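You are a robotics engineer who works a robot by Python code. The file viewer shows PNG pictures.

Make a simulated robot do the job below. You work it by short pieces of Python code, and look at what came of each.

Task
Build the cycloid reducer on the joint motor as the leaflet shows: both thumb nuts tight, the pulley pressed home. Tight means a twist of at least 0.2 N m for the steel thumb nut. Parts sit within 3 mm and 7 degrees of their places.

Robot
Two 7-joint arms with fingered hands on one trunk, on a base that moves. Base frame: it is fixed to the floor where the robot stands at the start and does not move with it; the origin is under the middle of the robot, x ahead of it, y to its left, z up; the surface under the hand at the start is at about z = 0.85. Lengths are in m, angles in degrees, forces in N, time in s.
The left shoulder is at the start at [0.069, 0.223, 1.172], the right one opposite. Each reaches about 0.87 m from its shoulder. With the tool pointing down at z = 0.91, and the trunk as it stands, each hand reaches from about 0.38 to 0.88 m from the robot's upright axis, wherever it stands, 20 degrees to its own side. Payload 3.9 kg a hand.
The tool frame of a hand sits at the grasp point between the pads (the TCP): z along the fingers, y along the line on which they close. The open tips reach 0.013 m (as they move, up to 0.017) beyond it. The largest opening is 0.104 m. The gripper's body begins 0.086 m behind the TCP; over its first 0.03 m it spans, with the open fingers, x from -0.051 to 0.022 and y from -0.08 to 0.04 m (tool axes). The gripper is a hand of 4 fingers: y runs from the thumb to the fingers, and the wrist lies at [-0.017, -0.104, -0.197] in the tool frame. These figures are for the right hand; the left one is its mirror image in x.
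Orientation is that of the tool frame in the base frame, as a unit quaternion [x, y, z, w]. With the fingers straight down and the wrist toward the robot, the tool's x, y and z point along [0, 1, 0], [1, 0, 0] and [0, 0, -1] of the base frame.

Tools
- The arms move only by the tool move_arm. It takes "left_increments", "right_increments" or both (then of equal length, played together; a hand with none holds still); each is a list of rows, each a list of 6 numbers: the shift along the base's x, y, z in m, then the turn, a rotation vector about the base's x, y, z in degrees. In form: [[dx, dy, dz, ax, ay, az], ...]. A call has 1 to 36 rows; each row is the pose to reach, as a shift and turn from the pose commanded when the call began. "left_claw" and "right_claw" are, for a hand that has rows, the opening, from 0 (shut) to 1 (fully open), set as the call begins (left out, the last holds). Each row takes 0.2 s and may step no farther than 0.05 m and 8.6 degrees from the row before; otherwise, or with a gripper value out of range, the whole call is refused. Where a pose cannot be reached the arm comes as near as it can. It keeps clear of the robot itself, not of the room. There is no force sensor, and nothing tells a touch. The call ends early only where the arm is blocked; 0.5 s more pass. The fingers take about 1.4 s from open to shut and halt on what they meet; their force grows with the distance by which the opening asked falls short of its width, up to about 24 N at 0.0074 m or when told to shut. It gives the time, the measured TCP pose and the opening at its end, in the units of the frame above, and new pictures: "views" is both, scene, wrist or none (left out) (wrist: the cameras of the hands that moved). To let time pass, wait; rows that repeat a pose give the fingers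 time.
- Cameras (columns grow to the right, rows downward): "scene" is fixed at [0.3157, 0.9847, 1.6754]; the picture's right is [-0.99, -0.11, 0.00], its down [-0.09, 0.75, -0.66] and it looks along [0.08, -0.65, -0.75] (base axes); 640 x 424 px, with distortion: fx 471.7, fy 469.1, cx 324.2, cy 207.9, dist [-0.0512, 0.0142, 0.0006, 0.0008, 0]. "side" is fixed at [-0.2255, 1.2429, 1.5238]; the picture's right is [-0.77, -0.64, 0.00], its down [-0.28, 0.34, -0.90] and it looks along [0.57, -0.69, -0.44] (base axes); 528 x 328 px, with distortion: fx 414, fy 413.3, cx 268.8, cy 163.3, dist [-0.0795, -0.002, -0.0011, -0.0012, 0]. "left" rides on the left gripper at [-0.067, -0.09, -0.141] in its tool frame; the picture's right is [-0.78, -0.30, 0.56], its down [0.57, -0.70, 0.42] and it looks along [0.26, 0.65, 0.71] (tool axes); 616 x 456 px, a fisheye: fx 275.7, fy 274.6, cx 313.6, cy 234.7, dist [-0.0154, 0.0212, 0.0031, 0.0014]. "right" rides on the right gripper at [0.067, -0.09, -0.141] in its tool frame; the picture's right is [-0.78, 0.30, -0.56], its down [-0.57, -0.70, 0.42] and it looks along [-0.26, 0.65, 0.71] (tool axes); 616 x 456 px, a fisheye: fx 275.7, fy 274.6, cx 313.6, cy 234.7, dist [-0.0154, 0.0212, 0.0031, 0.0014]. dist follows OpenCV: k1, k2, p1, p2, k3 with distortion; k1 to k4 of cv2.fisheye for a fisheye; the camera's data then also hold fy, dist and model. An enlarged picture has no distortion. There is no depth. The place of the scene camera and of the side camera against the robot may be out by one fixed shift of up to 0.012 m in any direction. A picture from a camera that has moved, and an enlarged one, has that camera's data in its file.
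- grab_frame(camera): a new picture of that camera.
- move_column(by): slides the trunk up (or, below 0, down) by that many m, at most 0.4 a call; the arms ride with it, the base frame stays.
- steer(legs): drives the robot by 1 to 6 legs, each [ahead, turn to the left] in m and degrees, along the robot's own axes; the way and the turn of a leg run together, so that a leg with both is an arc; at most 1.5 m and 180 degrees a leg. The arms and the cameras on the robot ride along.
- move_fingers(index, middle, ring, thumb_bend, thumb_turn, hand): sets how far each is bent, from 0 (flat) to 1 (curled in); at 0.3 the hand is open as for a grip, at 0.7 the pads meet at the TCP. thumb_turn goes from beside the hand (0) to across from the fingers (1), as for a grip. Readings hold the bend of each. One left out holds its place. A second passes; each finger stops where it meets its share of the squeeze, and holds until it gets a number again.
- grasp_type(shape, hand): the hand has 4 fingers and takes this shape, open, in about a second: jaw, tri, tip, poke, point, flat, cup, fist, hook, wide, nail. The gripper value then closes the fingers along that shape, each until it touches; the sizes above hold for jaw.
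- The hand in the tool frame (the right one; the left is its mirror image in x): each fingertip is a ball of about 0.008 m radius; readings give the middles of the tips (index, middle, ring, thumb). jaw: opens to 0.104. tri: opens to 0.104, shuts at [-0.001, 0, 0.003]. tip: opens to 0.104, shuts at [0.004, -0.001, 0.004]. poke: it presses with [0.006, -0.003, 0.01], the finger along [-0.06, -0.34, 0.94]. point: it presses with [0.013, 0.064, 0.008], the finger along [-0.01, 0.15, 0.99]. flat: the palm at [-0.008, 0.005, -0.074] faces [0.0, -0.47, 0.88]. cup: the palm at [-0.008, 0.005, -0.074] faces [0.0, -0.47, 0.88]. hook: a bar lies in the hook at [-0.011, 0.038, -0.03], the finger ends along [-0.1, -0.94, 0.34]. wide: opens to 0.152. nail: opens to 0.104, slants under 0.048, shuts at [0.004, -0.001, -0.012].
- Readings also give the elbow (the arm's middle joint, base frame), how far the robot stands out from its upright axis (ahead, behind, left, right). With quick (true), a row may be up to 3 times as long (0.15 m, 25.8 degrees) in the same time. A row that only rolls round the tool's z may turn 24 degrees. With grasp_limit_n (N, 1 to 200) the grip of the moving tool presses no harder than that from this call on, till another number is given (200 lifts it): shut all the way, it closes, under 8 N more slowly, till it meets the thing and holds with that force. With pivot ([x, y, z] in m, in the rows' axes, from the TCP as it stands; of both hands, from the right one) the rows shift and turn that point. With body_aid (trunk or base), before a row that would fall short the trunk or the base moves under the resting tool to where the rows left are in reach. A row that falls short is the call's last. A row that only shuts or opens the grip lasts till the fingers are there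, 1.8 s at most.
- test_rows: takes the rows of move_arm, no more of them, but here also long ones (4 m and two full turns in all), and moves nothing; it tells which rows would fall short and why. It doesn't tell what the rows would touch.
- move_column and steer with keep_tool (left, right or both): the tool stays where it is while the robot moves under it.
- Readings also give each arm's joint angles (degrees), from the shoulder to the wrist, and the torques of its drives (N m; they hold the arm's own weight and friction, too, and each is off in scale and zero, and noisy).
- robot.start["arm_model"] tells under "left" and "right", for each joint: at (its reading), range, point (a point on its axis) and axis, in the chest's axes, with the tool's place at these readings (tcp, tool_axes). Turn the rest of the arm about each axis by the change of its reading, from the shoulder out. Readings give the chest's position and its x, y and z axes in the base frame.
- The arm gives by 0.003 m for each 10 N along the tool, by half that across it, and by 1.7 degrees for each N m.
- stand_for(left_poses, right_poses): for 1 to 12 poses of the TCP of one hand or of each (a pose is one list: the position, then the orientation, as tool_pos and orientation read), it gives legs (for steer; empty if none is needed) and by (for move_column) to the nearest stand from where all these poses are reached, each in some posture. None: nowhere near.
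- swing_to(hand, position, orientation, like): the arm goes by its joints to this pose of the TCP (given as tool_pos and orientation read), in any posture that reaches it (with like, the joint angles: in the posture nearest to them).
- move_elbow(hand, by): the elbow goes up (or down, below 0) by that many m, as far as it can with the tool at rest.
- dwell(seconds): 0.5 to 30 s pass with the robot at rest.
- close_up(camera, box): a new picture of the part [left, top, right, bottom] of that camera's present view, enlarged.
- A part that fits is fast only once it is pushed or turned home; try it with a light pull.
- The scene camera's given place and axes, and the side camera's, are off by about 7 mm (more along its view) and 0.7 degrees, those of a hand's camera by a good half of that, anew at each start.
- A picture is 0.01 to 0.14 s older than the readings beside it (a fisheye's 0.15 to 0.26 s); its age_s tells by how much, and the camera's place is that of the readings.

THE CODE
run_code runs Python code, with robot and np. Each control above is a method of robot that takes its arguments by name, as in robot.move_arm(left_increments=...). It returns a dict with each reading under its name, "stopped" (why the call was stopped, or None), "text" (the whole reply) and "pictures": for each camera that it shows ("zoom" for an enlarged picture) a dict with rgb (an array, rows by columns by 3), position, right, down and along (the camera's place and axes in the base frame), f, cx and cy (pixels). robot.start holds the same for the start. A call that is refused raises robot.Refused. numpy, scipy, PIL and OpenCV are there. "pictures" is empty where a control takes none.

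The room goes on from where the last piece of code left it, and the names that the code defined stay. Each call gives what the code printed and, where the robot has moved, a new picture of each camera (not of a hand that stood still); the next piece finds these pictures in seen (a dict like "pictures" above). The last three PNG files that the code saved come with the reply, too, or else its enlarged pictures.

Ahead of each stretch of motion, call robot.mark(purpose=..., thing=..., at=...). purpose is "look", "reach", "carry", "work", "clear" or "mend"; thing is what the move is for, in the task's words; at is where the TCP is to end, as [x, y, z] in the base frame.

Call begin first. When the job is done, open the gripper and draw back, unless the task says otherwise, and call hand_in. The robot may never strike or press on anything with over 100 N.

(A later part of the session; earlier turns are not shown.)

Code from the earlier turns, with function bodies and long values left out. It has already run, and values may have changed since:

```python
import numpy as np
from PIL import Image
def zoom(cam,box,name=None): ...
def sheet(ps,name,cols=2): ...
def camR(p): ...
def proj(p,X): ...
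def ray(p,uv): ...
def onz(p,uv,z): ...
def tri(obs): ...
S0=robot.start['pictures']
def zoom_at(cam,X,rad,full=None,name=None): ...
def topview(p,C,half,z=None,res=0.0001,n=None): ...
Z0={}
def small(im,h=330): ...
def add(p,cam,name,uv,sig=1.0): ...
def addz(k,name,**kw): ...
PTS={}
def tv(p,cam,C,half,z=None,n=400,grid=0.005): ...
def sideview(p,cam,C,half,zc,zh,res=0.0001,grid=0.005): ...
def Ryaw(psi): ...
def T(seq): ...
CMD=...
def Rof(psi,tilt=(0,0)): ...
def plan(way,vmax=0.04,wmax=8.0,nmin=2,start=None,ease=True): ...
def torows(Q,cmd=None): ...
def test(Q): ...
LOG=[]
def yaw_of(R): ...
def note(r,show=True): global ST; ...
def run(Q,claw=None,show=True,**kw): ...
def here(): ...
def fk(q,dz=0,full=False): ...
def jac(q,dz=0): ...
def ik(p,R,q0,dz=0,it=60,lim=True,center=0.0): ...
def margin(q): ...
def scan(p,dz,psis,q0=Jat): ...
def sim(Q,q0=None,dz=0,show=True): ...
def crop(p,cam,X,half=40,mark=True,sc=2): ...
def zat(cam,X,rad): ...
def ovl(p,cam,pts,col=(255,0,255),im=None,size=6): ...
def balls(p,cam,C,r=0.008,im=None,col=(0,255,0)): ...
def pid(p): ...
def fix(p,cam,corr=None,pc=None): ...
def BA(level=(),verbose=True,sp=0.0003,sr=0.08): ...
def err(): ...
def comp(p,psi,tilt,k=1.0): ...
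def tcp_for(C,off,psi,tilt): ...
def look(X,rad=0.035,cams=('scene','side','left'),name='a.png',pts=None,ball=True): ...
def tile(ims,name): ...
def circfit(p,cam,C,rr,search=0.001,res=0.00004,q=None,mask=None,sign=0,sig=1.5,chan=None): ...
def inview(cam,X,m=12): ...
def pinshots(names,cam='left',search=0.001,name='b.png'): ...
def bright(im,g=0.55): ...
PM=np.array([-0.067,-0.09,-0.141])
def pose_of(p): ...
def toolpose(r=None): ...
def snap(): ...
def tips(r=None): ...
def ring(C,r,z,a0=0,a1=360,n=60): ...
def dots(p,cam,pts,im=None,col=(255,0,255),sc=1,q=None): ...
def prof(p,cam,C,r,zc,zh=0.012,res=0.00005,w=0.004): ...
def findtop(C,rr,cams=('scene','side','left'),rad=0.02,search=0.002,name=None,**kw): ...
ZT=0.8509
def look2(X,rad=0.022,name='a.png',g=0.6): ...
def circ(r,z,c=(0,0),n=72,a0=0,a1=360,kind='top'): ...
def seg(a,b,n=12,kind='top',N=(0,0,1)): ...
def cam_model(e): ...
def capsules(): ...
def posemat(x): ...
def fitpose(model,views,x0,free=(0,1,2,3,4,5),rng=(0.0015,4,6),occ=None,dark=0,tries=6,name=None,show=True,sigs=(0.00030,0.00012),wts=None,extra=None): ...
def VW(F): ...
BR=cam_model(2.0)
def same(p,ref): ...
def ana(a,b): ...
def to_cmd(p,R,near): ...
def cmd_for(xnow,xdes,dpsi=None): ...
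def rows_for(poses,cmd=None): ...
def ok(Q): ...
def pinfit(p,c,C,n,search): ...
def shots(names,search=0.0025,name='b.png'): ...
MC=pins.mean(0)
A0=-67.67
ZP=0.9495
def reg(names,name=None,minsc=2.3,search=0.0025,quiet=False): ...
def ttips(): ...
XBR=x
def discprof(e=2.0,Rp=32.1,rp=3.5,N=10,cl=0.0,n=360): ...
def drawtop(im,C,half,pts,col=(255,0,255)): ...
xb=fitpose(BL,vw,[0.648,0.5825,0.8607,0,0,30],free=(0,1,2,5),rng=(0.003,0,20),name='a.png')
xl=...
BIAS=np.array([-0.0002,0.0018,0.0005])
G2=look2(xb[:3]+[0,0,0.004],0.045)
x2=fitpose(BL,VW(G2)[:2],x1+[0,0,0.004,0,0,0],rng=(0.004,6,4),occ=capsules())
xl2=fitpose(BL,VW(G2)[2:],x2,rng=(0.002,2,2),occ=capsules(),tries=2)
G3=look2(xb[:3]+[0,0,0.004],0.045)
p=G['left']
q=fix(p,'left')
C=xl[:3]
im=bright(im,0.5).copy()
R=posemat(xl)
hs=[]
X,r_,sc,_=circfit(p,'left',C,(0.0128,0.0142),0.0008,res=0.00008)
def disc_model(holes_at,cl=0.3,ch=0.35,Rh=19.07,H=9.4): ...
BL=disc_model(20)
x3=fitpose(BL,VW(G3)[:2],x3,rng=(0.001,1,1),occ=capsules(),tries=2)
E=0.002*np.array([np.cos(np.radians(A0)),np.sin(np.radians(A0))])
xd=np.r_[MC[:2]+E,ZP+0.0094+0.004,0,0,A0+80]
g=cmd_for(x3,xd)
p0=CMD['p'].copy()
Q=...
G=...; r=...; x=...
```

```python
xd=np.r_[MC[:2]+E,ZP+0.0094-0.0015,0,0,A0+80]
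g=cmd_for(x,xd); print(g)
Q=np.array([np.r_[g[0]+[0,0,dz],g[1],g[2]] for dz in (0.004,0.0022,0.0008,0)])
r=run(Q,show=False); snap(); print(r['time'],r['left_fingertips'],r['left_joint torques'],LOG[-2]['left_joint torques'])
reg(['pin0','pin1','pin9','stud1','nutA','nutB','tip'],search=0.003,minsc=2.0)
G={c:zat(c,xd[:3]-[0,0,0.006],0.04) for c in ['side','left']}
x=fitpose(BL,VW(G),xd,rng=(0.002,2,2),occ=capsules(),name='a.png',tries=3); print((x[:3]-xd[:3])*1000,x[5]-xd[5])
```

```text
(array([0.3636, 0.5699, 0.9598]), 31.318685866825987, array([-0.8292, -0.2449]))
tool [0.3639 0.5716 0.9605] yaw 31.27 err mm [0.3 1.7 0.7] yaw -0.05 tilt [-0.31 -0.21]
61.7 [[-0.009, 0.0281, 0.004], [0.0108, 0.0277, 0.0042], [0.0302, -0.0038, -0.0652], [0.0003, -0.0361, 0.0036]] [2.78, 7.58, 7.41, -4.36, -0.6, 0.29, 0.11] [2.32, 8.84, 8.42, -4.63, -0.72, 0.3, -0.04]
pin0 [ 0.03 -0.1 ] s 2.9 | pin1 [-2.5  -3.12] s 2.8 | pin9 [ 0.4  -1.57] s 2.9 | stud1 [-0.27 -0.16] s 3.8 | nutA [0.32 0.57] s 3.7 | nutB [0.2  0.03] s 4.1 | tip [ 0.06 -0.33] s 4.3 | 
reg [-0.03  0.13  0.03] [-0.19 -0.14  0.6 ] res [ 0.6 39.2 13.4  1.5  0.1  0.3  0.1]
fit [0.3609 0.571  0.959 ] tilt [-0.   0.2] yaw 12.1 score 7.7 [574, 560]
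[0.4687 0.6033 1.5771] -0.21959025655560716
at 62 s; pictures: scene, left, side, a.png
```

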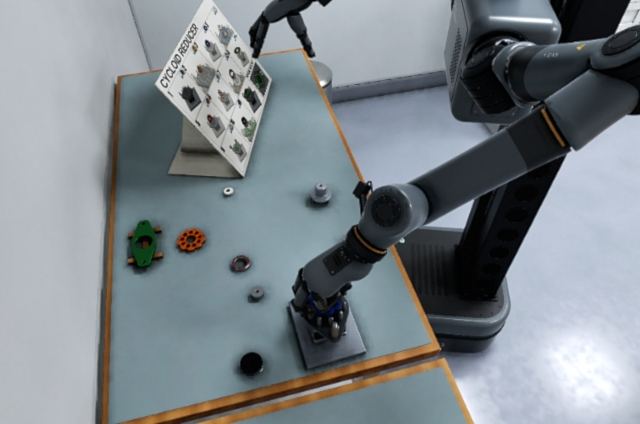

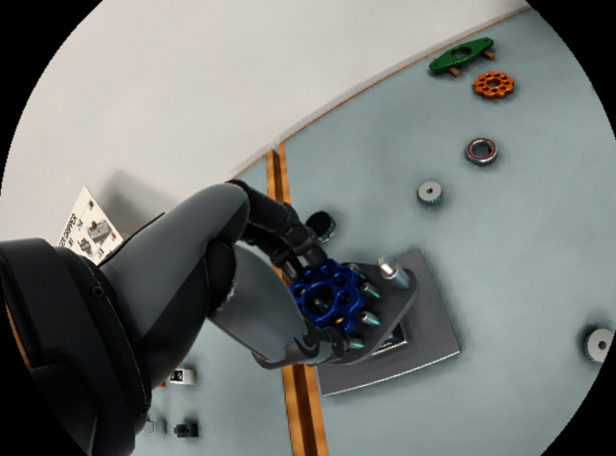

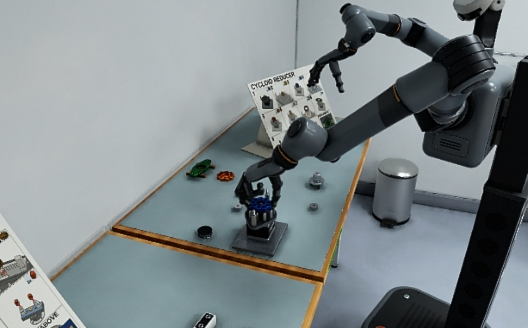

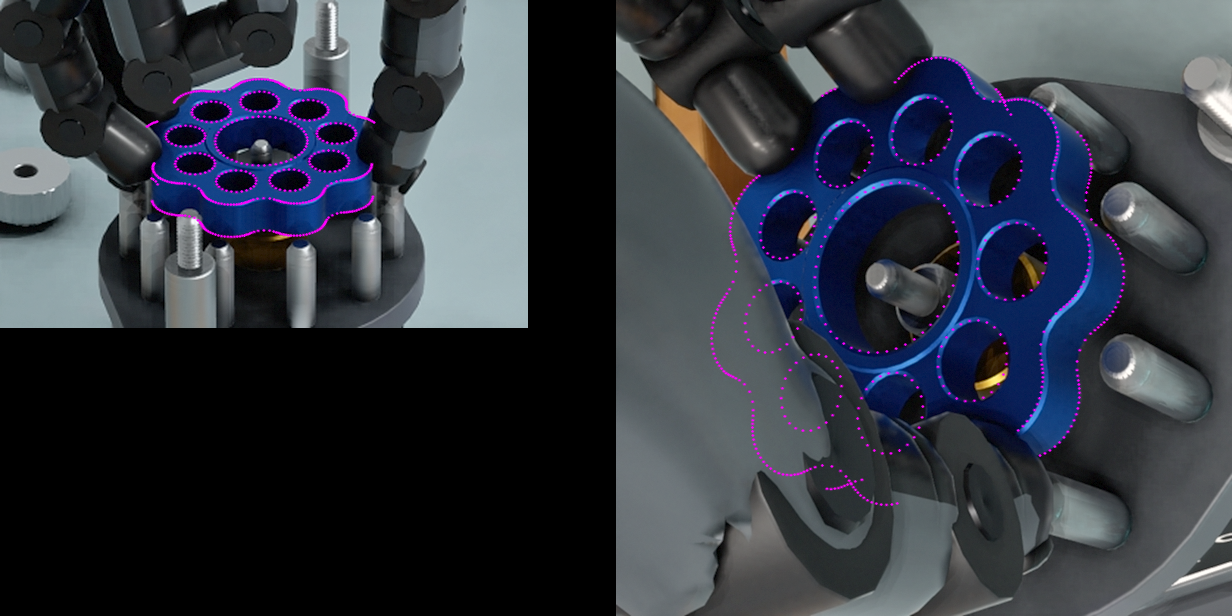

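```python
h=here()+[-0.0004,-0.0005,0.0012,0.2,0,0]
r=run([h,h],show=False); snap()
reg(['pin0','stud1','nutA','nutB','tip'],search=0.003,minsc=2.0)
G={c:zat(c,xd[:3]-[0,0,0.006],0.04) for c in ['side','left']}
x=fitpose(BL,VW(G),x,rng=(0.001,1,1),occ=capsules(),tries=2); print((x[:3]-xd[:3])*1000,x[5]-xd[5])
if np.linalg.norm((x-xd)[:2])<0.0006:
    robot.mark(purpose='clear',thing='blue disc',at=[float(v) for v in CMD['p']])
    r=run([here(),here()],claw=0.66,show=False); snap(); print(r['time'],r['left_fingertips'])
    G={c:zat(c,MC-[0,0,0.008],0.045) for c in ['side','left']}
    sheet([bright(G[c]['rgb'],0.7) for c in G],'a.png')
```

```text
tool [0.3624 0.5709 0.9594] yaw 31.38 err mm [-0.8  1.5 -1.6] yaw -0.14 tilt [-0.28 -0.27]
pin0 [-1.73 -1.19] s 2.9 | stud1 [-2.05 -1.12] s 3.8 | nutA [-1.1  -0.17] s 3.8 | nutB [-2.07 -0.83] s 4.0 | tip [-1.68 -1.62] s 4.3 | 
reg [ 0.06  0.07 -0.04] [1.34 0.51 1.4 ] res [0.5 1.4 0.4 0.1 0.3]
fit [0.3607 0.5709 0.9585] tilt [-0.3 -0.1] yaw 12.5 score 7.2 [603, 595]
[0.2285 0.4964 1.1295] 0.2151616234478393
tool [0.3625 0.5709 0.9594] yaw 31.39 err mm [-0.7  1.5 -1.6] yaw -0.14 tilt [-0.23 -0.28]
63.6 [[-0.0107, 0.0428, 0.004], [0.0104, 0.0434, 0.0043], [0.0305, -0.0073, -0.0549], [-0.0001, -0.0441, 0.0031]]
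at 64 s; pictures: scene, left, side, a.png
```

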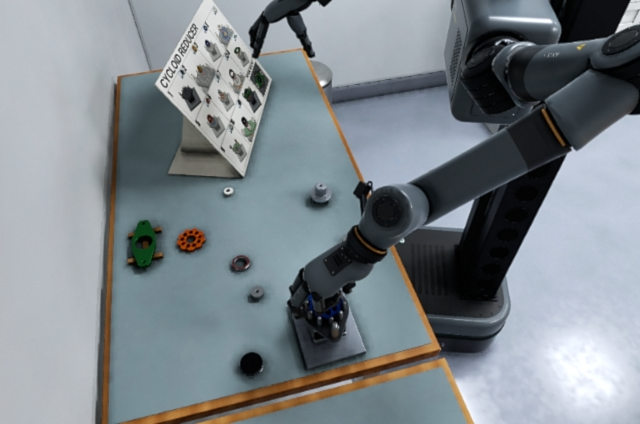

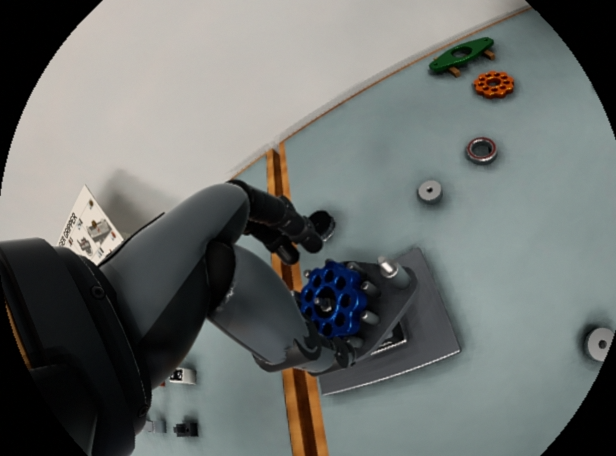

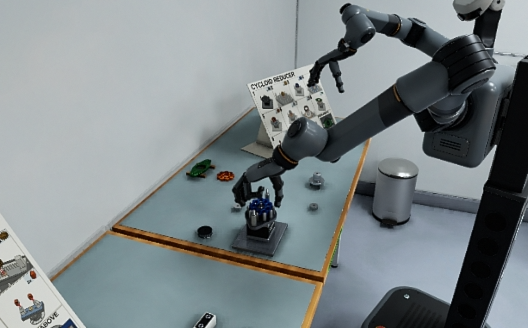

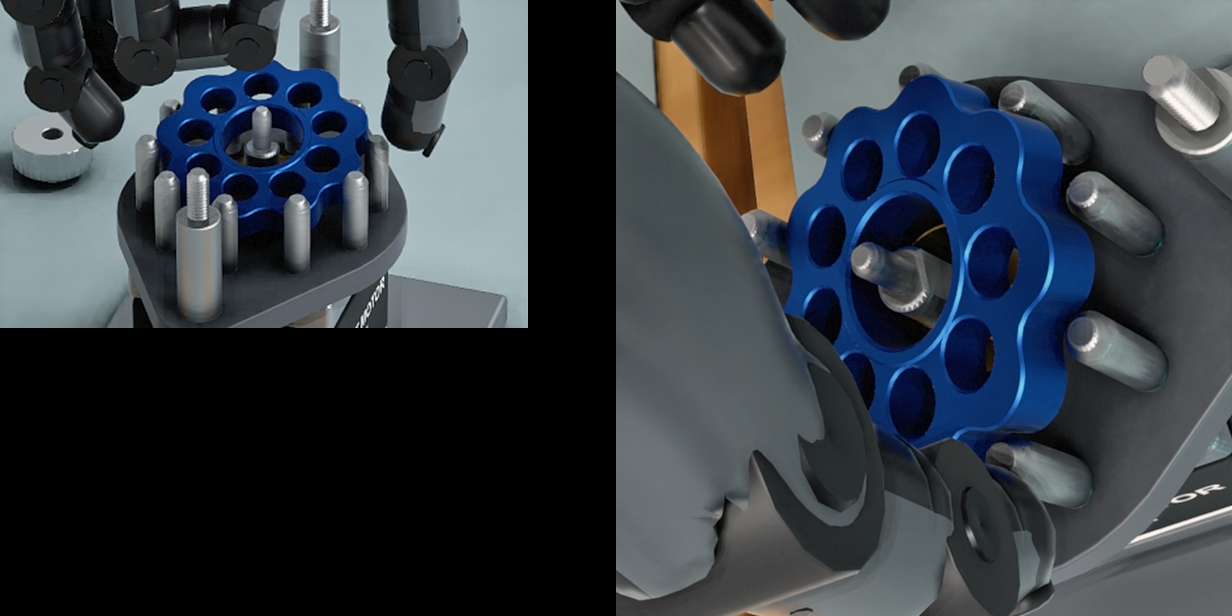

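```python
reg(['pin0','pin1','pin9','stud1','nutA','nutB','tip'],search=0.003,minsc=2.0)
x=fitpose(BL,VW(G),np.r_[MC[:2]+E*0.3,0.950,-14,-4,12.3],rng=(0.004,8,4),occ=capsules(),name='a.png',tries=8); n=posemat(x)[:,2]
print((x[:3]-np.r_[MC[:2]+E,ZP])*1000,'tilt',np.degrees(np.arccos(n[2])),'low side',np.degrees(np.arctan2(n[1],n[0])))
cb=x[:3]-0.0094*n; print('bottom centre',(cb-np.r_[MC[:2]+E,ZP])*1000)
```

```text
pin0 [-0.68 -1.16] s 2.8 | pin1 [-0.67 -1.33] s 2.5 | pin9 [-0.89 -1.31] s 2.9 | stud1 [-1.02 -1.12] s 3.6 | nutA [-0.13 -0.16] s 3.7 | nutB [-0.85 -0.77] s 3.9 | tip [-0.66 -1.51] s 3.7 | 
reg [ 0.01  0.11 -0.03] [0.41 0.61 1.19] res [0.9 1.  0.2 1.  0.2 0.2 0.6]
fit [0.3601 0.5714 0.9496] tilt [-15.   -8.2] yaw 11.4 score 8.1 [660, 639]
[-0.394   1.0577  0.1408] tilt 17.130933717521547 low side 118.55998002059921
bottom centre [ 0.9298 -1.3742 -8.8422]
at 64 s; pictures: a.png
```

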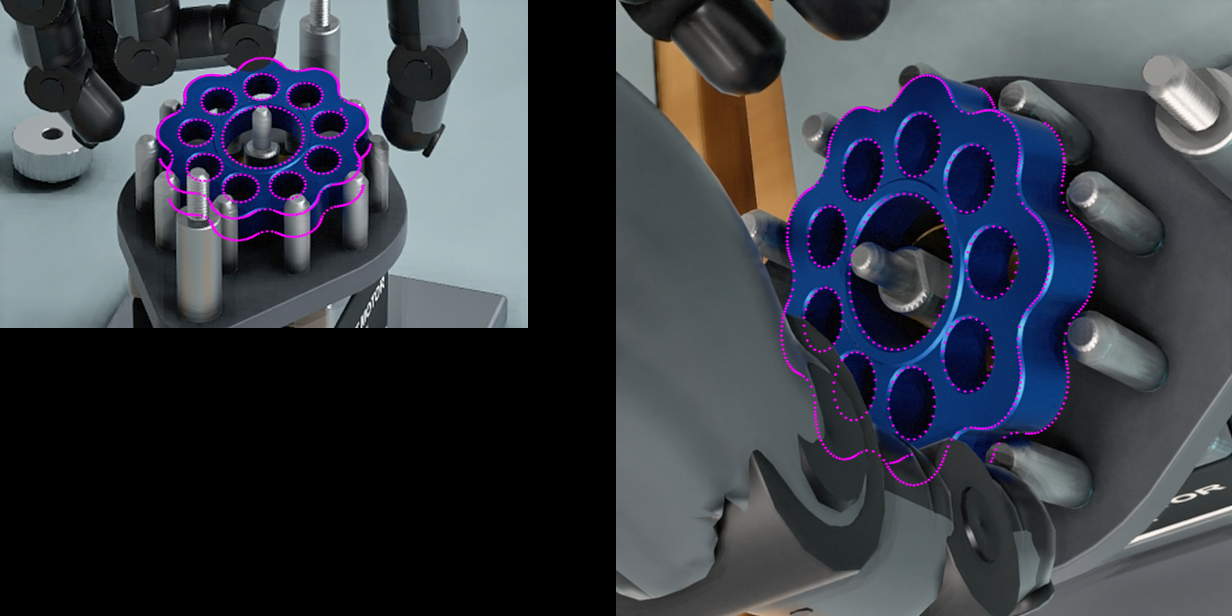

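```python
th=ttips()[3]; print(th)
az=np.radians(-63); u=np.array([np.cos(az),np.sin(az),0]); p0=CMD['p'].copy()
def at(R_,z): return p0+np.r_[MC[:2],z]+u*R_-th
robot.mark(purpose='mend',thing='blue disc',at=[float(v) for v in at(0.020,0.953)])
Q=plan([(p0+[0.002,0,0.013],CMD['psi']),(at(0.0175,0.973)+[-0.008,-0.001,0],CMD['psi']),(at(0.0175,0.967),CMD['psi'])],vmax=0.016,ease=False)
Q=np.r_[Q,[np.r_[at(R_,z),CMD['psi'],CMD['tilt']] for R_,z in [(0.0175,0.9635),(0.0182,0.9605),(0.019,0.9575),(0.0196,0.955),(0.020,0.953)]]]
r=run(Q,show=False); snap(); print(r['time'],r['left_fingertips'],r['left_joint torques'])
G={c:zat(c,MC-[0,0,0.008],0.045) for c in ['scene','side','left']}
tile([bright(G[c]['rgb'],0.7) for c in G],'a.png')
```

```text
[0.3254 0.5485 0.9568]
tool [0.4074 0.5765 0.9615] yaw 31.20 err mm [0.7 1.2 4.3] yaw -0.32 tilt [ 0.08 -0.24]
65.7 [[-0.0107, 0.0428, 0.004], [0.0103, 0.0415, 0.0043], [0.03, -0.0072, -0.0534], [0.0009, -0.0445, 0.0023]] [1.18, 6.37, 5.45, -2.22, -0.3, 0.09, -0.02]
at 66 s; pictures: scene, left, side, a.png
```

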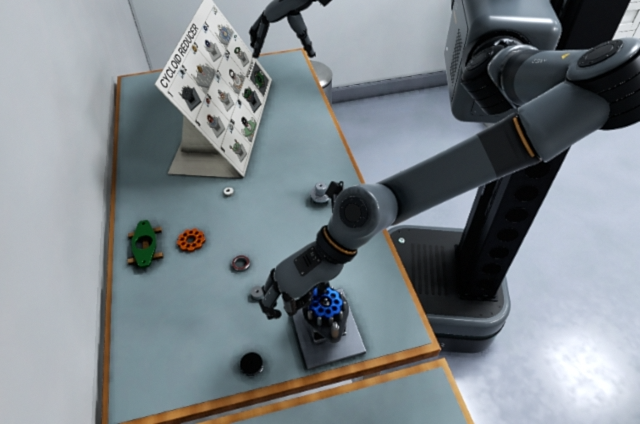

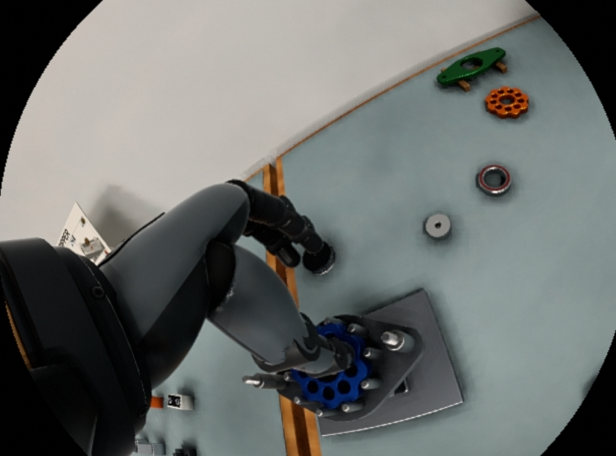

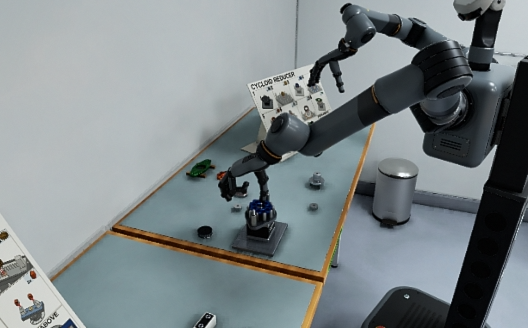

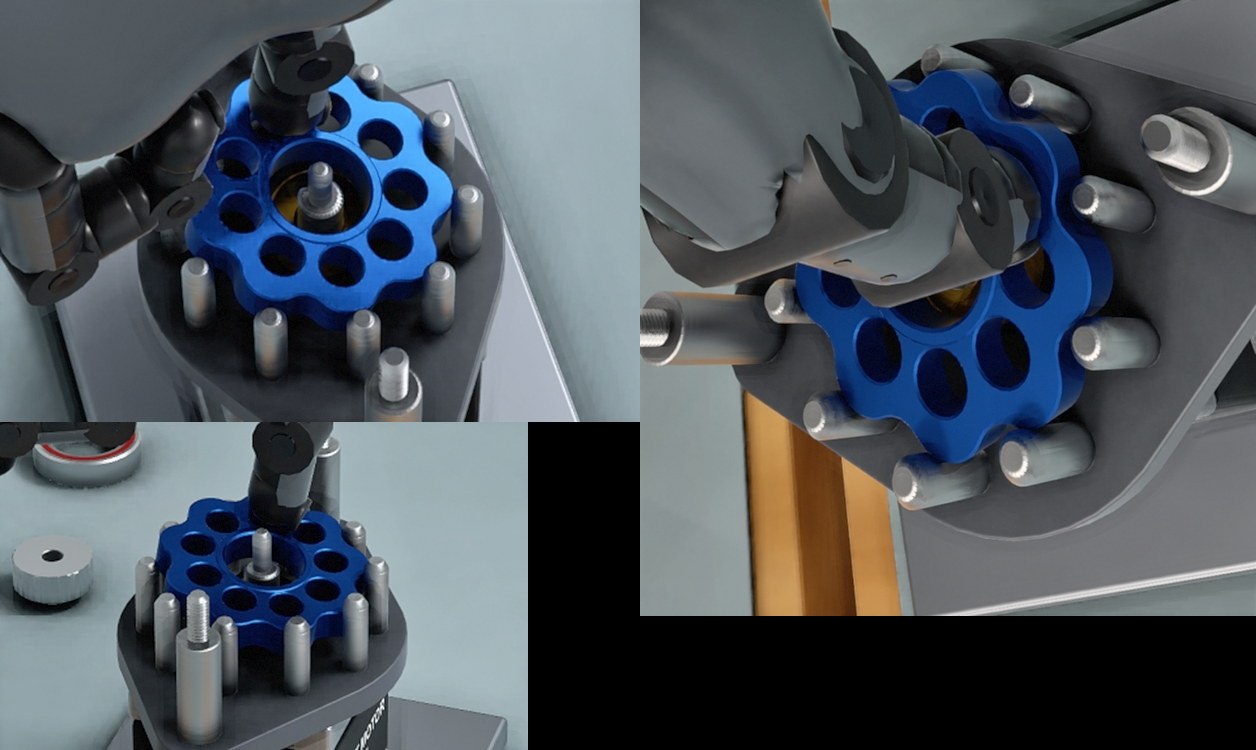

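```python
reg(['pin0','pin1','pin2','pin3','pin4','pin9','stud1','nutB'],search=0.003,minsc=2.0)
x=fitpose(BL,VW(G),np.r_[MC[:2]+E*0.7,0.951,-3,-10,12.3],rng=(0.004,8,4),occ=capsules(),name='a.png',tries=8)
def report(x,cen,H=0.0094):
    n=posemat(x)[:,2]; print('top',np.round((x[:3]-np.r_[cen,ZP])*1000,2),'tilt %.1f'%np.degrees(np.arccos(n[2])),'low side %.0f'%np.degrees(np.arctan2(n[1],n[0])),'bottom',np.round((x[:3]-H*n-np.r_[cen,ZP])*1000,2))
report(x,MC[:2]+E)
def gaps(x,cl=0.3,H=9.4):
    P,_,_=discprof(cl=cl,n=1500); R=posemat(x); W=np.concatenate([np.c_[P,np.full(len(P),z)]/1000@R.T+x[:3] for z in np.linspace(-0.35,-H+0.35,12)])
    out=[]
    for i in range(10):
        c=PTS['pin%d'%i]; rho=np.linalg.norm(W[:,:2]-c[:2],axis=1)*1000; dz=(c[2]-W[:,2])*1000
        rp=np.interp(dz,[0,2.9],[2.1,3.5]); gap=np.where(dz>0,rho-rp,np.hypot(np.maximum(rho-2.1,0),dz)); k=np.argmin(gap); out.append('p%d %.2f@%.1f'%(i,gap[k],dz[k]))
    print(' | '.join(out))
gaps(x); print(ttips()[3])
```

```text
pin0 [ 0.3  -1.23] s 3.1 | pin1 [ 0.44 -1.23] s 4.5 | pin2 [ 0.52 -1.21] s 3.9 | pin3 [ 0.61 -1.36] s 3.4 | pin4 [ 0.62 -1.45] s 3.9 | pin9 [ 0.36 -1.12] s 2.7 | stud1 [ 0.14 -1.14] s 3.5 | nutB [-0.08 -1.35] s 4.0 | 
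reg [0.04 0.06 0.09] [-0.38  0.94  0.78] res [0.3 0.5 0.2 0.3 0.2 2.1 0.9 0.6]
fit [0.3599 0.5711 0.9491] tilt [ -0.3 -12. ] yaw 10.5 score 8.1 [609, 613, 596]
top [-0.53  0.73 -0.4 ] tilt 12.0 low side 179 bottom [ 1.42  0.69 -9.6 ]
p0 0.44@7.6 | p1 0.16@3.3 | p2 -0.11@5.2 | p3 -0.11@6.9 | p4 -0.27@6.2 | p5 -0.40@3.2 | p6 -0.14@3.3 | p7 -0.20@4.8 | p8 -0.15@3.5 | p9 -0.05@4.6
[0.3685 0.555  0.9595]
at 66 s; pictures: a.png
```

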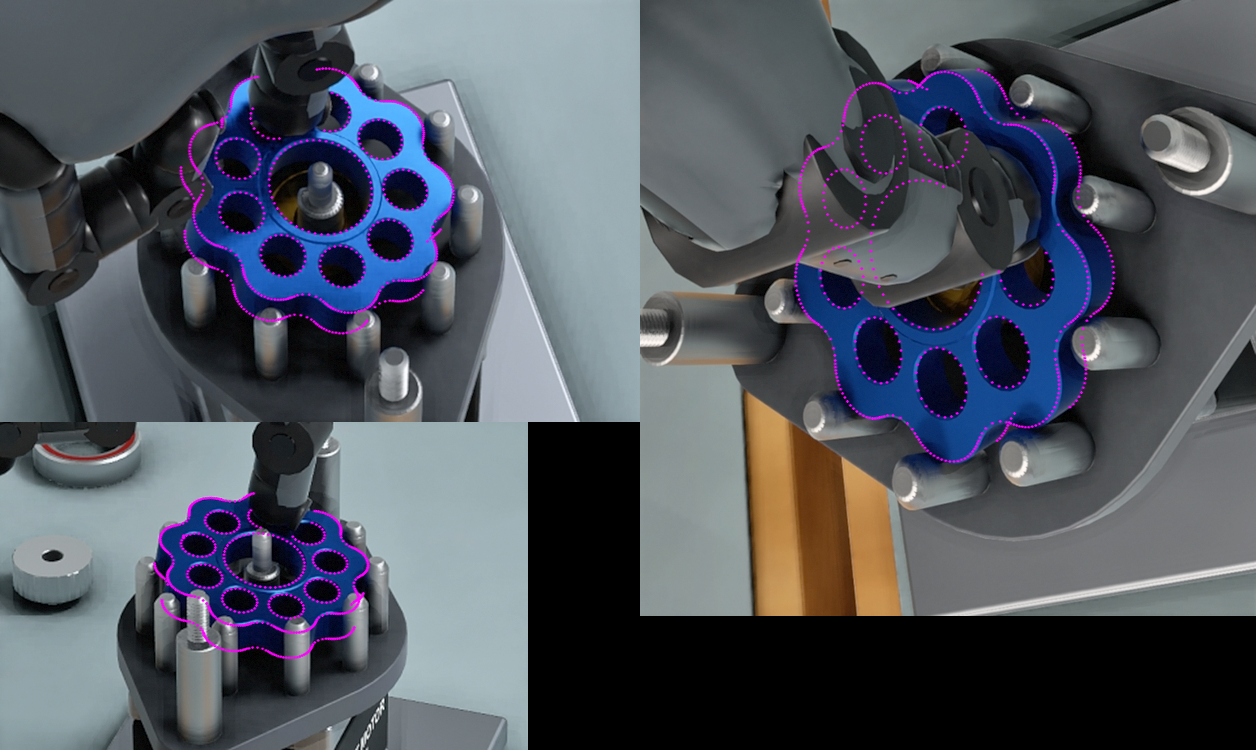

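```python
az=np.radians(2); u=np.array([np.cos(az),np.sin(az),0])
robot.mark(purpose='mend',thing='blue disc',at=[float(v) for v in at(0.020,0.953)])
c0=CMD['p'].copy()
Q=plan([(c0+[0,0,0.011],CMD['psi']),((c0+at(0.019,0.953))/2+[0.002,0,0.014],CMD['psi']),(at(0.019,0.9645),CMD['psi'])],vmax=0.012,ease=False)
Q=np.r_[Q,[np.r_[at(R_,z),CMD['psi'],CMD['tilt']] for R_,z in [(0.019,0.9615),(0.019,0.959),(0.019,0.9565),(0.019,0.9545),(0.019,0.953)]]]
r=run(Q,show=False); snap(); print(r['time'],r['left_fingertips'],r['left_joint torques'])
G={c:zat(c,MC-[0,0,0.008],0.045) for c in ['scene','side','left']}
tile([bright(G[c]['rgb'],0.7) for c in G],'a.png')
```

```text
tool [0.4153 0.5944 0.9567] yaw 31.37 err mm [-1.2  0.6 -0.5] yaw -0.16 tilt [-0.23 -0.34]
67.8 [[-0.0107, 0.0428, 0.004], [0.0103, 0.0415, 0.0043], [0.03, -0.0072, -0.0534], [-0.0003, -0.0433, 0.0029]] [4.87, 10.85, 8.99, -4.76, -0.72, 0.52, -0.02]
at 68 s; pictures: scene, left, side, a.png
```

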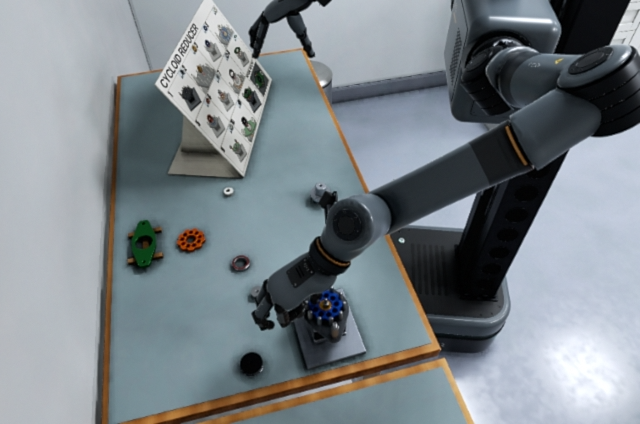

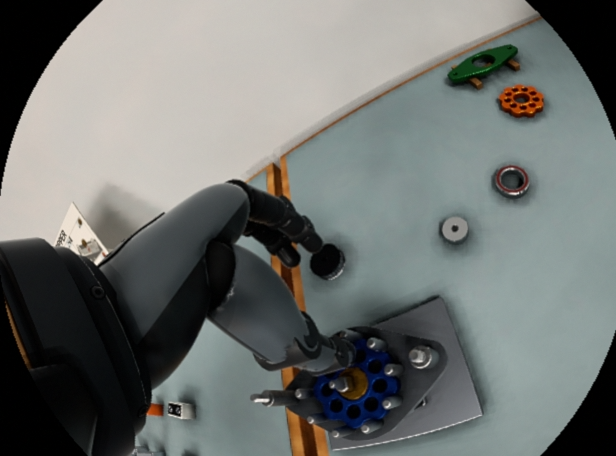

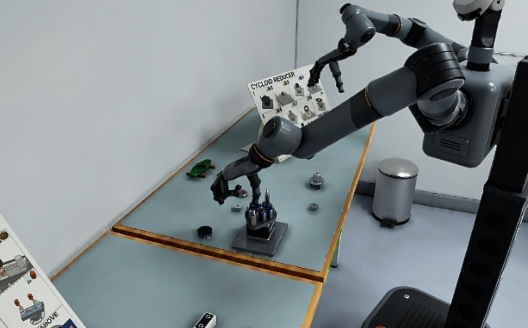

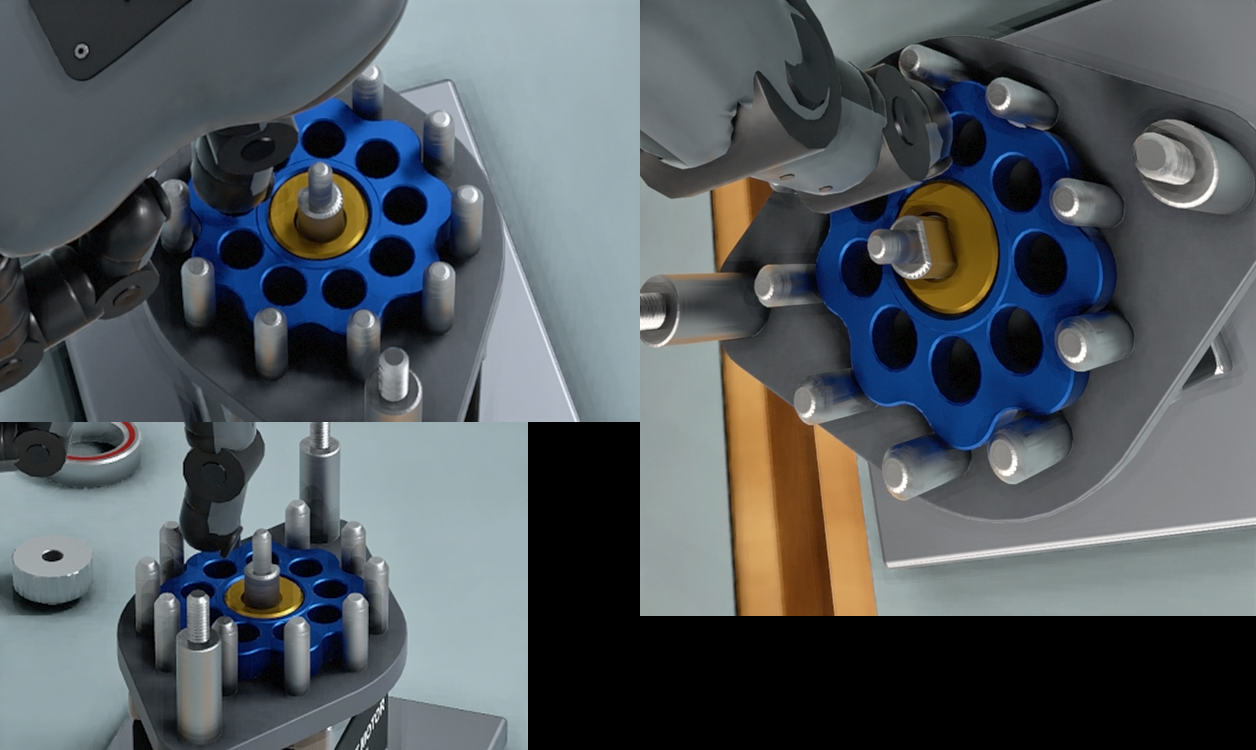

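```python
reg(['pin0','pin1','pin2','pin3','pin4','pin9','stud1','nutB'],search=0.003,minsc=2.0)
x=fitpose(BL,VW(G),np.r_[MC[:2]+E,0.9368,0,0,12.3],rng=(0.001,1,2),occ=capsules(),tries=2); report(x,MC[:2]+E); XBL=x
x=fitpose(BR[:1]+BR[3:5],VW(G),XBR,free=(0,1,2,5),rng=(0.0006,1,6),occ=capsules(),tries=3); XBR=x
WH=cam_model(-2.0)
vw=[(Z0['white',c],fix(Z0['white',c],c)) for c in ['scene','side','left']]
xw=fitpose(WH,vw,np.r_[PTS['white']+[0.0017,-0.001,0],0,0,-29.5],free=(0,1,2,5),rng=(0.001,0,8),name='a.png')
lf={'TL':dict(scene=(155,84),left=(405,65),right=(294,77)),'BL':dict(scene=(245,177),left=(484,193),right=(179,240),side=(279,162)),
    'TR':dict(scene=(210,-2),side=(314,63)),'BR':dict(scene=(271,106),side=(339,132),left=(591,108))}
LF={}
for k,v in lf.items():
    X,e=tri([(fix(S0[c],c),uv) for c,uv in v.items()]); LF[k]=X; print(k,X,np.round(e*1000,1))
n=np.cross(LF['BR']-LF['BL'],LF['TL']-LF['BL']); n/=np.linalg.norm(n); print(n)
def leafdist(X):
    a=LF['BR']-LF['BL']; b=LF['TL']-LF['BL']; uv=np.linalg.lstsq(np.c_[a,b],X-LF['BL'],rcond=None)[0]; uv=np.clip(uv,0,1)
    return np.linalg.norm(X-LF['BL']-np.c_[a,b]@uv)
for psi in (-35,0,20,37,73):
    p=tcp_for([xw[0],xw[1],0.857],[-0.0045,-0.002,-0.012],psi,(0,0)); R=Rof(psi)
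    print(psi,{k:round(leafdist(p+R@np.array(v)),3) for k,v in dict(cam=PM,stalk=(-0.05,-0.11,-0.17),wrist=(0.017,-0.104,-0.197),thumb=(0,-0.055,-0.02),thumbopen=(0,-0.06,-0.03),thenar=(-0.01,-0.06,-0.09),index=(-0.012,0.055,-0.03),mcp=(-0.012,0.03,-0.08)).items()})
```

```text
pin0 [-1.06 -0.64] s 3.4 | pin1 [-1.03 -0.68] s 4.5 | pin2 [-1.02 -0.74] s 4.0 | pin3 [-1.06 -0.67] s 3.4 | pin4 [-1.04 -0.63] s 3.8 | pin9 [-0.33 -0.3 ] s 2.7 | stud1 [-1.18 -0.63] s 2.5 | nutB [-0.14 -0.63] s 4.1 | 
reg [-0.01  0.26  0.  ] [ 1.12  0.71 -0.58] res [0.4 0.4 0.8 0.2 0.4 8.4 0.7 0.3]
fit [0.3604 0.5706 0.9365] tilt [-0.3 -0.2] yaw 12.5 score 7.4 [607, 646, 562]
top [ -0.05   0.22 -12.99] tilt 0.4 low side 123 bottom [ -0.02   0.17 -22.39]
fit [0.3599 0.5724 0.9373] tilt [0.1 0.3] yaw -67.2 score 8.3 [128, 128, 128]
fit [0.6249 0.2453 0.8602] tilt [0. 0.] yaw -29.8 score 7.3 [225, 228, 223]
TL [0.7489 0.1938 1.1161] [1.5 3.  1.8]
BL [0.5981 0.1934 0.8567] [3.3 2.7 2.  2.4]
TR [ 0.7358 -0.1976  1.1225] [4.8 4.8]
BR [ 0.5876 -0.1789  0.8431] [41.3 19.3 22.3]
[-0.8644  0.006   0.5027]
-35 {'cam': np.float64(0.144), 'stalk': np.float64(0.173), 'wrist': np.float64(0.183), 'thumb': np.float64(0.087), 'thumbopen': np.float64(0.092), 'thenar': np.float64(0.1), 'index': np.float64(0.052), 'mcp': np.float64(0.028)}
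0 {'cam': np.float64(0.118), 'stalk': np.float64(0.15), 'wrist': np.float64(0.174), 'thumb': np.float64(0.063), 'thumbopen': np.float64(0.067), 'thenar': np.float64(0.081), 'index': np.float64(0.077), 'mcp': np.float64(0.047)}
20 {'cam': np.float64(0.095), 'stalk': np.float64(0.13), 'wrist': np.float64(0.163), 'thumb': np.float64(0.046), 'thumbopen': np.float64(0.05), 'thenar': np.float64(0.067), 'index': np.float64(0.09), 'mcp': np.float64(0.058)}
37 {'cam': np.float64(0.07), 'stalk': np.float64(0.107), 'wrist': np.float64(0.152), 'thumb': np.float64(0.031), 'thumbopen': np.float64(0.035), 'thenar': np.float64(0.055), 'index': np.float64(0.099), 'mcp': np.float64(0.067)}
73 {'cam': np.float64(0.012), 'stalk': np.float64(0.046), 'wrist': np.float64(0.113), 'thumb': np.float64(0.003), 'thumbopen': np.float64(0.004), 'thenar': np.float64(0.026), 'index': np.float64(0.11), 'mcp': np.float64(0.08)}
at 68 s; pictures: a.png
```

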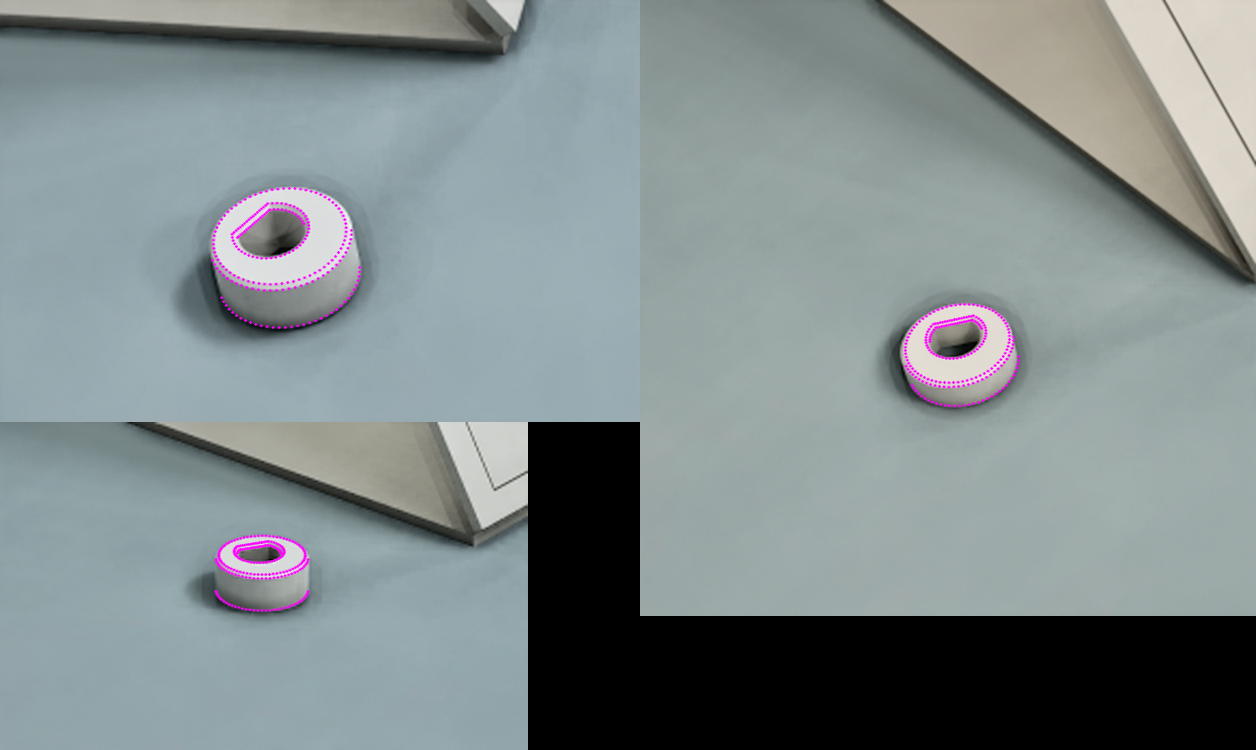

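```python
def bodyc(x,e): return x[:3]+posemat(x)@np.array([e/1000,0,0])
psi=37.0; NOFF=np.array([-0.0046,-0.002,-0.0122])
Cw=bodyc(xw,-2.0)
pg=tcp_for([Cw[0],Cw[1],ZT+0.0062],NOFF,psi,(0,0))-BIAS; print(Cw,pg)
robot.mark(purpose='reach',thing='white cam',at=[float(v) for v in pg])
p0=CMD['p'].copy()
Q=plan([(p0+[0.003,0,0.03],CMD['psi']),([0.47,0.53,0.99],32),([0.585,0.33,0.93],36,(0,0)),(pg+[0,0,0.045],psi,(0,0))])
if ok(Q):
    r=run(Q,show=False)
    r=robot.grasp_type(shape='nail',hand='left'); note(r,False); snap(); print(r['left_fingertips'],r['left_joint angles'])
    G={c:zat(c,Cw,0.025) for c in ['left']}
    xl=fitpose(WH,VW(G),xw,free=(0,1,5),rng=(0.004,0,3),name='a.png'); print((xl-xw)[:2]*1000, (toolpose()[0]-(xl-xw)[:3]-CMD['p'])*1000)
```

```text
[0.6232 0.2463 0.8602] [0.6222 0.2493 0.8444]
13 rows: every row is in reach
tool [0.6216 0.25   0.8907] yaw 36.79 err mm [-0.6  0.7  1.3] yaw -0.21 tilt [-0.03  0.05]
[[-0.0117, 0.0584, 0.0032], [0.0104, -0.0037, -0.0439], [0.03, -0.0072, -0.0534], [0.0006, -0.0601, 0.0006]] [57.9, 65.2, -71.0, 109.0, 40.7, -81.4, 100.1]
fit [0.6242 0.2454 0.8602] tilt [0. 0.] yaw -29.3 score 4.5 [213]
[-0.7001  0.1484] [0.0943 0.504  1.2976]
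at 72 s; pictures: scene, left, side, a.png
```

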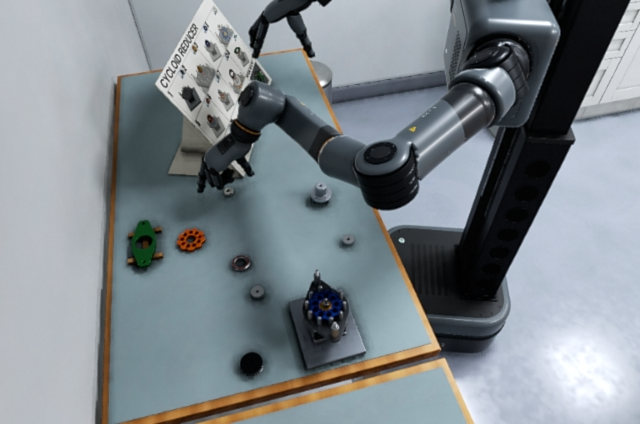

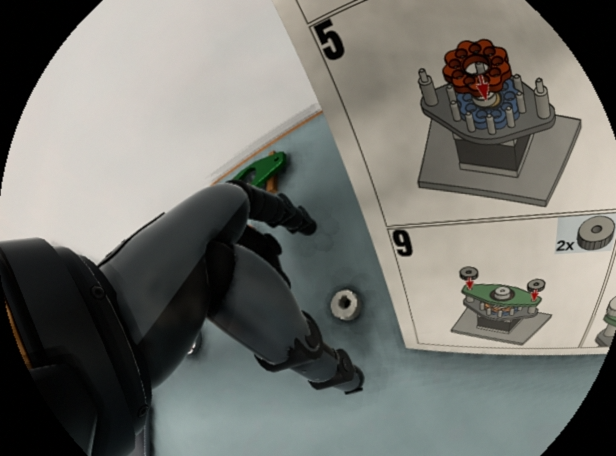

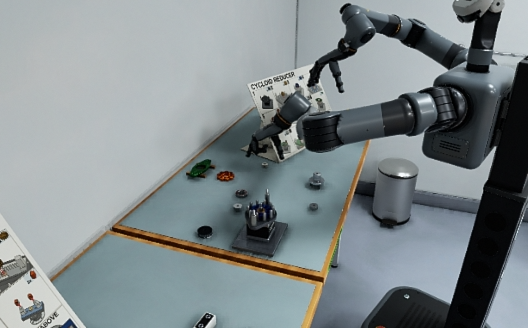

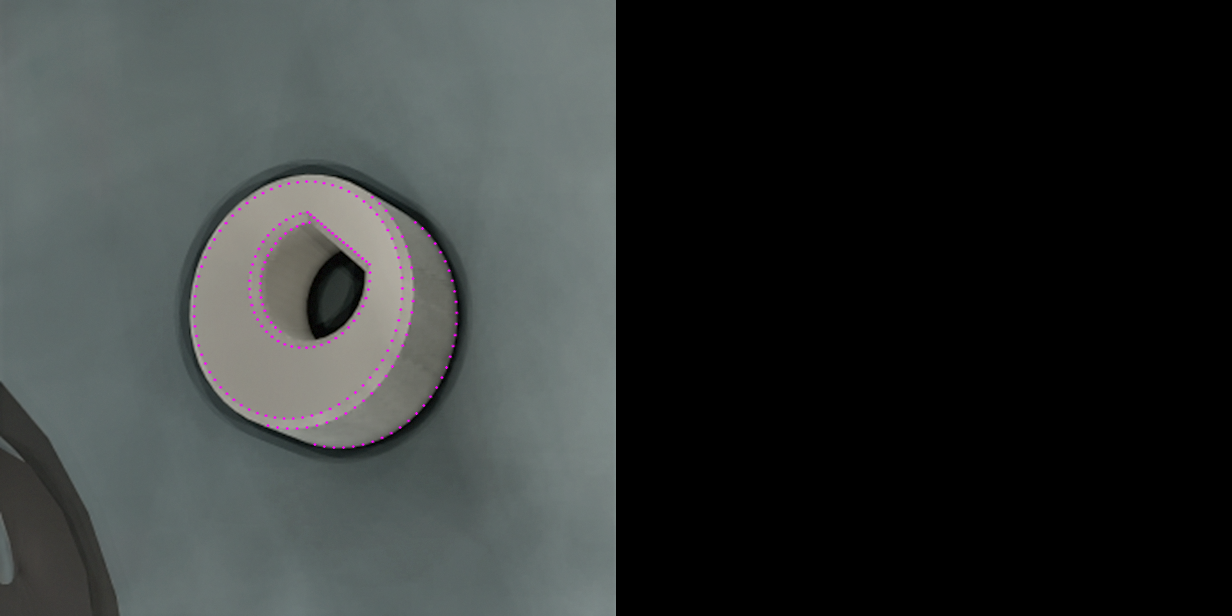

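```python
def cam_model(e):
    a=np.degrees(np.arccos(4.4/5.95)); b=np.degrees(np.arccos(3.75/5.25))
    return [circ(10.3,0,(e,0)),circ(11,-0.7,(e,0)),circ(11,-9.1,(e,0),kind='near'),circ(5.95,0,n=40,a0=a,a1=360-a),seg((4.4,-3.6,0),(4.4,3.6,0),16),
            circ(5.25,-0.7,n=40,a0=b,a1=360-b,kind='far'),seg((3.75,-3.4,-0.7),(3.75,3.4,-0.7),16,'far',(1,0,0))]
WH=cam_model(-2.0)
pg2=pg+[-0.0003,0.0012,-0.0003]
Q=np.array([np.r_[pg2+[0,0,dz],psi+0.15,0,0] for dz in (0.043,0.040,0.036,0.032,0.028,0.022,0.014,0.006,0.002,0)])
r=run(Q,claw=0.31,show=False); snap(); print(r['time'],r['left_fingertips'],r['left_joint torques']); print(tips()[[0,3]])
G0=look2(Cw,0.03)
xl=fitpose(WH,VW(G0)[2:],xw,free=(0,1,5),rng=(0.003,0,3)); print('cam minus pinch middle, tool axes',(bodyc(xl,-2)-tips()[[0,3]].mean(0))@toolpose()[1]*1000)
```

```text
tool [0.6207 0.2502 0.8452] yaw 37.27 err mm [-1.2 -0.3  1.1] yaw 0.12 tilt [-0.06  0.  ]
76.2 [[-0.0086, 0.0231, -0.0123], [0.0109, -0.0024, -0.0455], [0.03, -0.0072, -0.0534], [-0.0019, -0.0237, -0.0126]] [13.07, 6.6, 9.08, 0.58, -0.98, -0.05, -0.02]
[[0.6443 0.2574 0.8575]
 [0.603  0.2343 0.8578]]
fit [0.6223 0.2447 0.8602] tilt [0. 0.] yaw -30.2 score 6.0 [254]
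cam minus pinch middle, tool axes [ 1.7995 -2.5276 -2.5657]
at 76 s; pictures: scene, left, side, a.png
```

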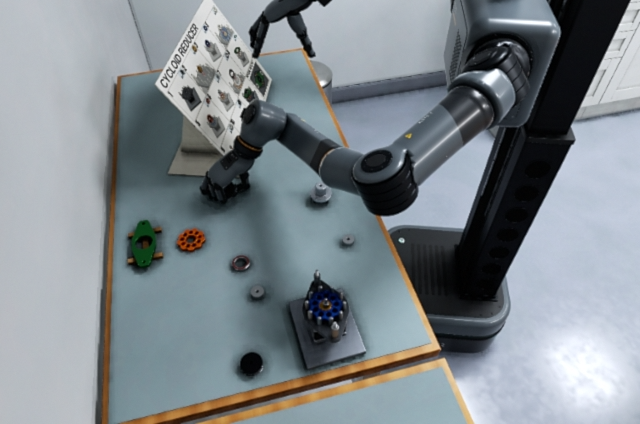

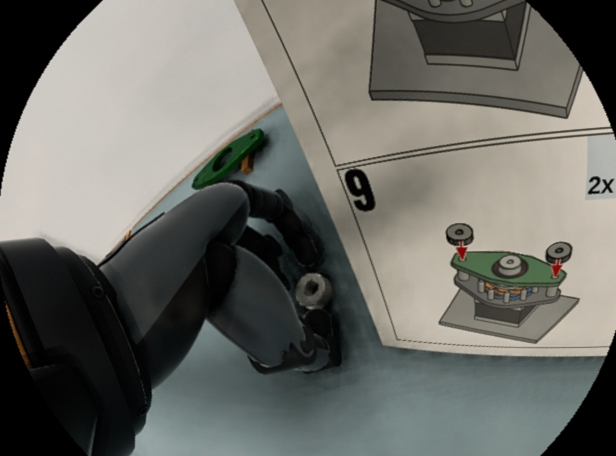

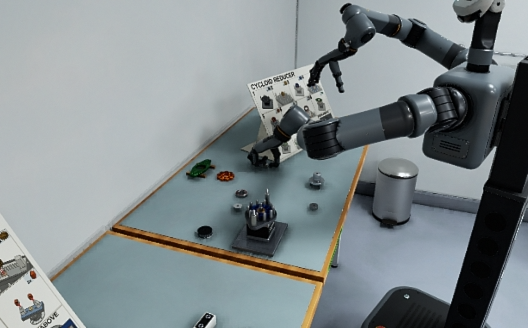

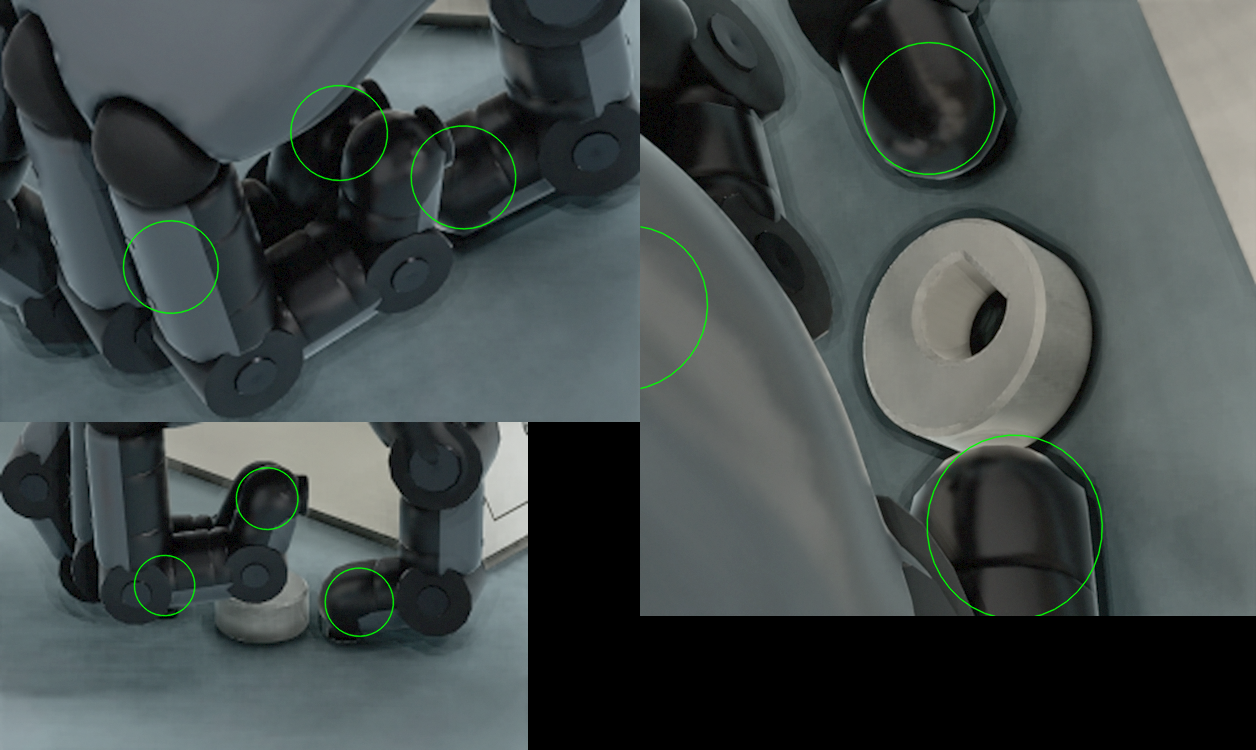

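```python
r=run([here()],claw=0.0,grasp_limit_n=5,show=False); print(r['time'],r['left_fingertips'],r['left_grip_width'])
robot.mark(purpose='carry',thing='white cam',at=[float(MC[0]),float(MC[1]),0.935])
h=here(); Q=np.array([h+[0,0,dz,0,0,0] for dz in (0.002,0.007,0.013)])
r=run(Q,show=False); snap(); print(r['time'],r['left_fingertips'],r['left_grip_width'])
G2={c:zat(c,Cw+[0,0,0.008],0.024) for c in ['side','left']}
x2=fitpose(WH,VW(G2)[1:],xl+[0,0,0.011,0,0,0],rng=(0.003,8,8),occ=capsules(),name='a.png')
sheet([bright(G2[c]['rgb'],0.6) for c in G2],'b.png')
```

```text
76.9 [[-0.0078, 0.0163, -0.0128], [0.0109, -0.0024, -0.0455], [0.03, -0.0072, -0.0534], [-0.001, -0.0208, -0.0127]] 0.0234
tool [0.6204 0.2519 0.8564] yaw 37.27 err mm [-1.6  1.3 -0.7] yaw 0.12 tilt [-0.    0.12]
78.0 [[-0.0087, 0.0146, -0.0126], [0.0114, -0.0028, -0.0526], [0.0296, -0.0068, -0.0602], [-0.0014, -0.0191, -0.0143]] 0.0176
fit [0.6228 0.2462 0.8731] tilt [-1.1  2.4] yaw -29.4 score 5.1 [209]
at 78 s; pictures: scene, left, side, a.png, b.png
```

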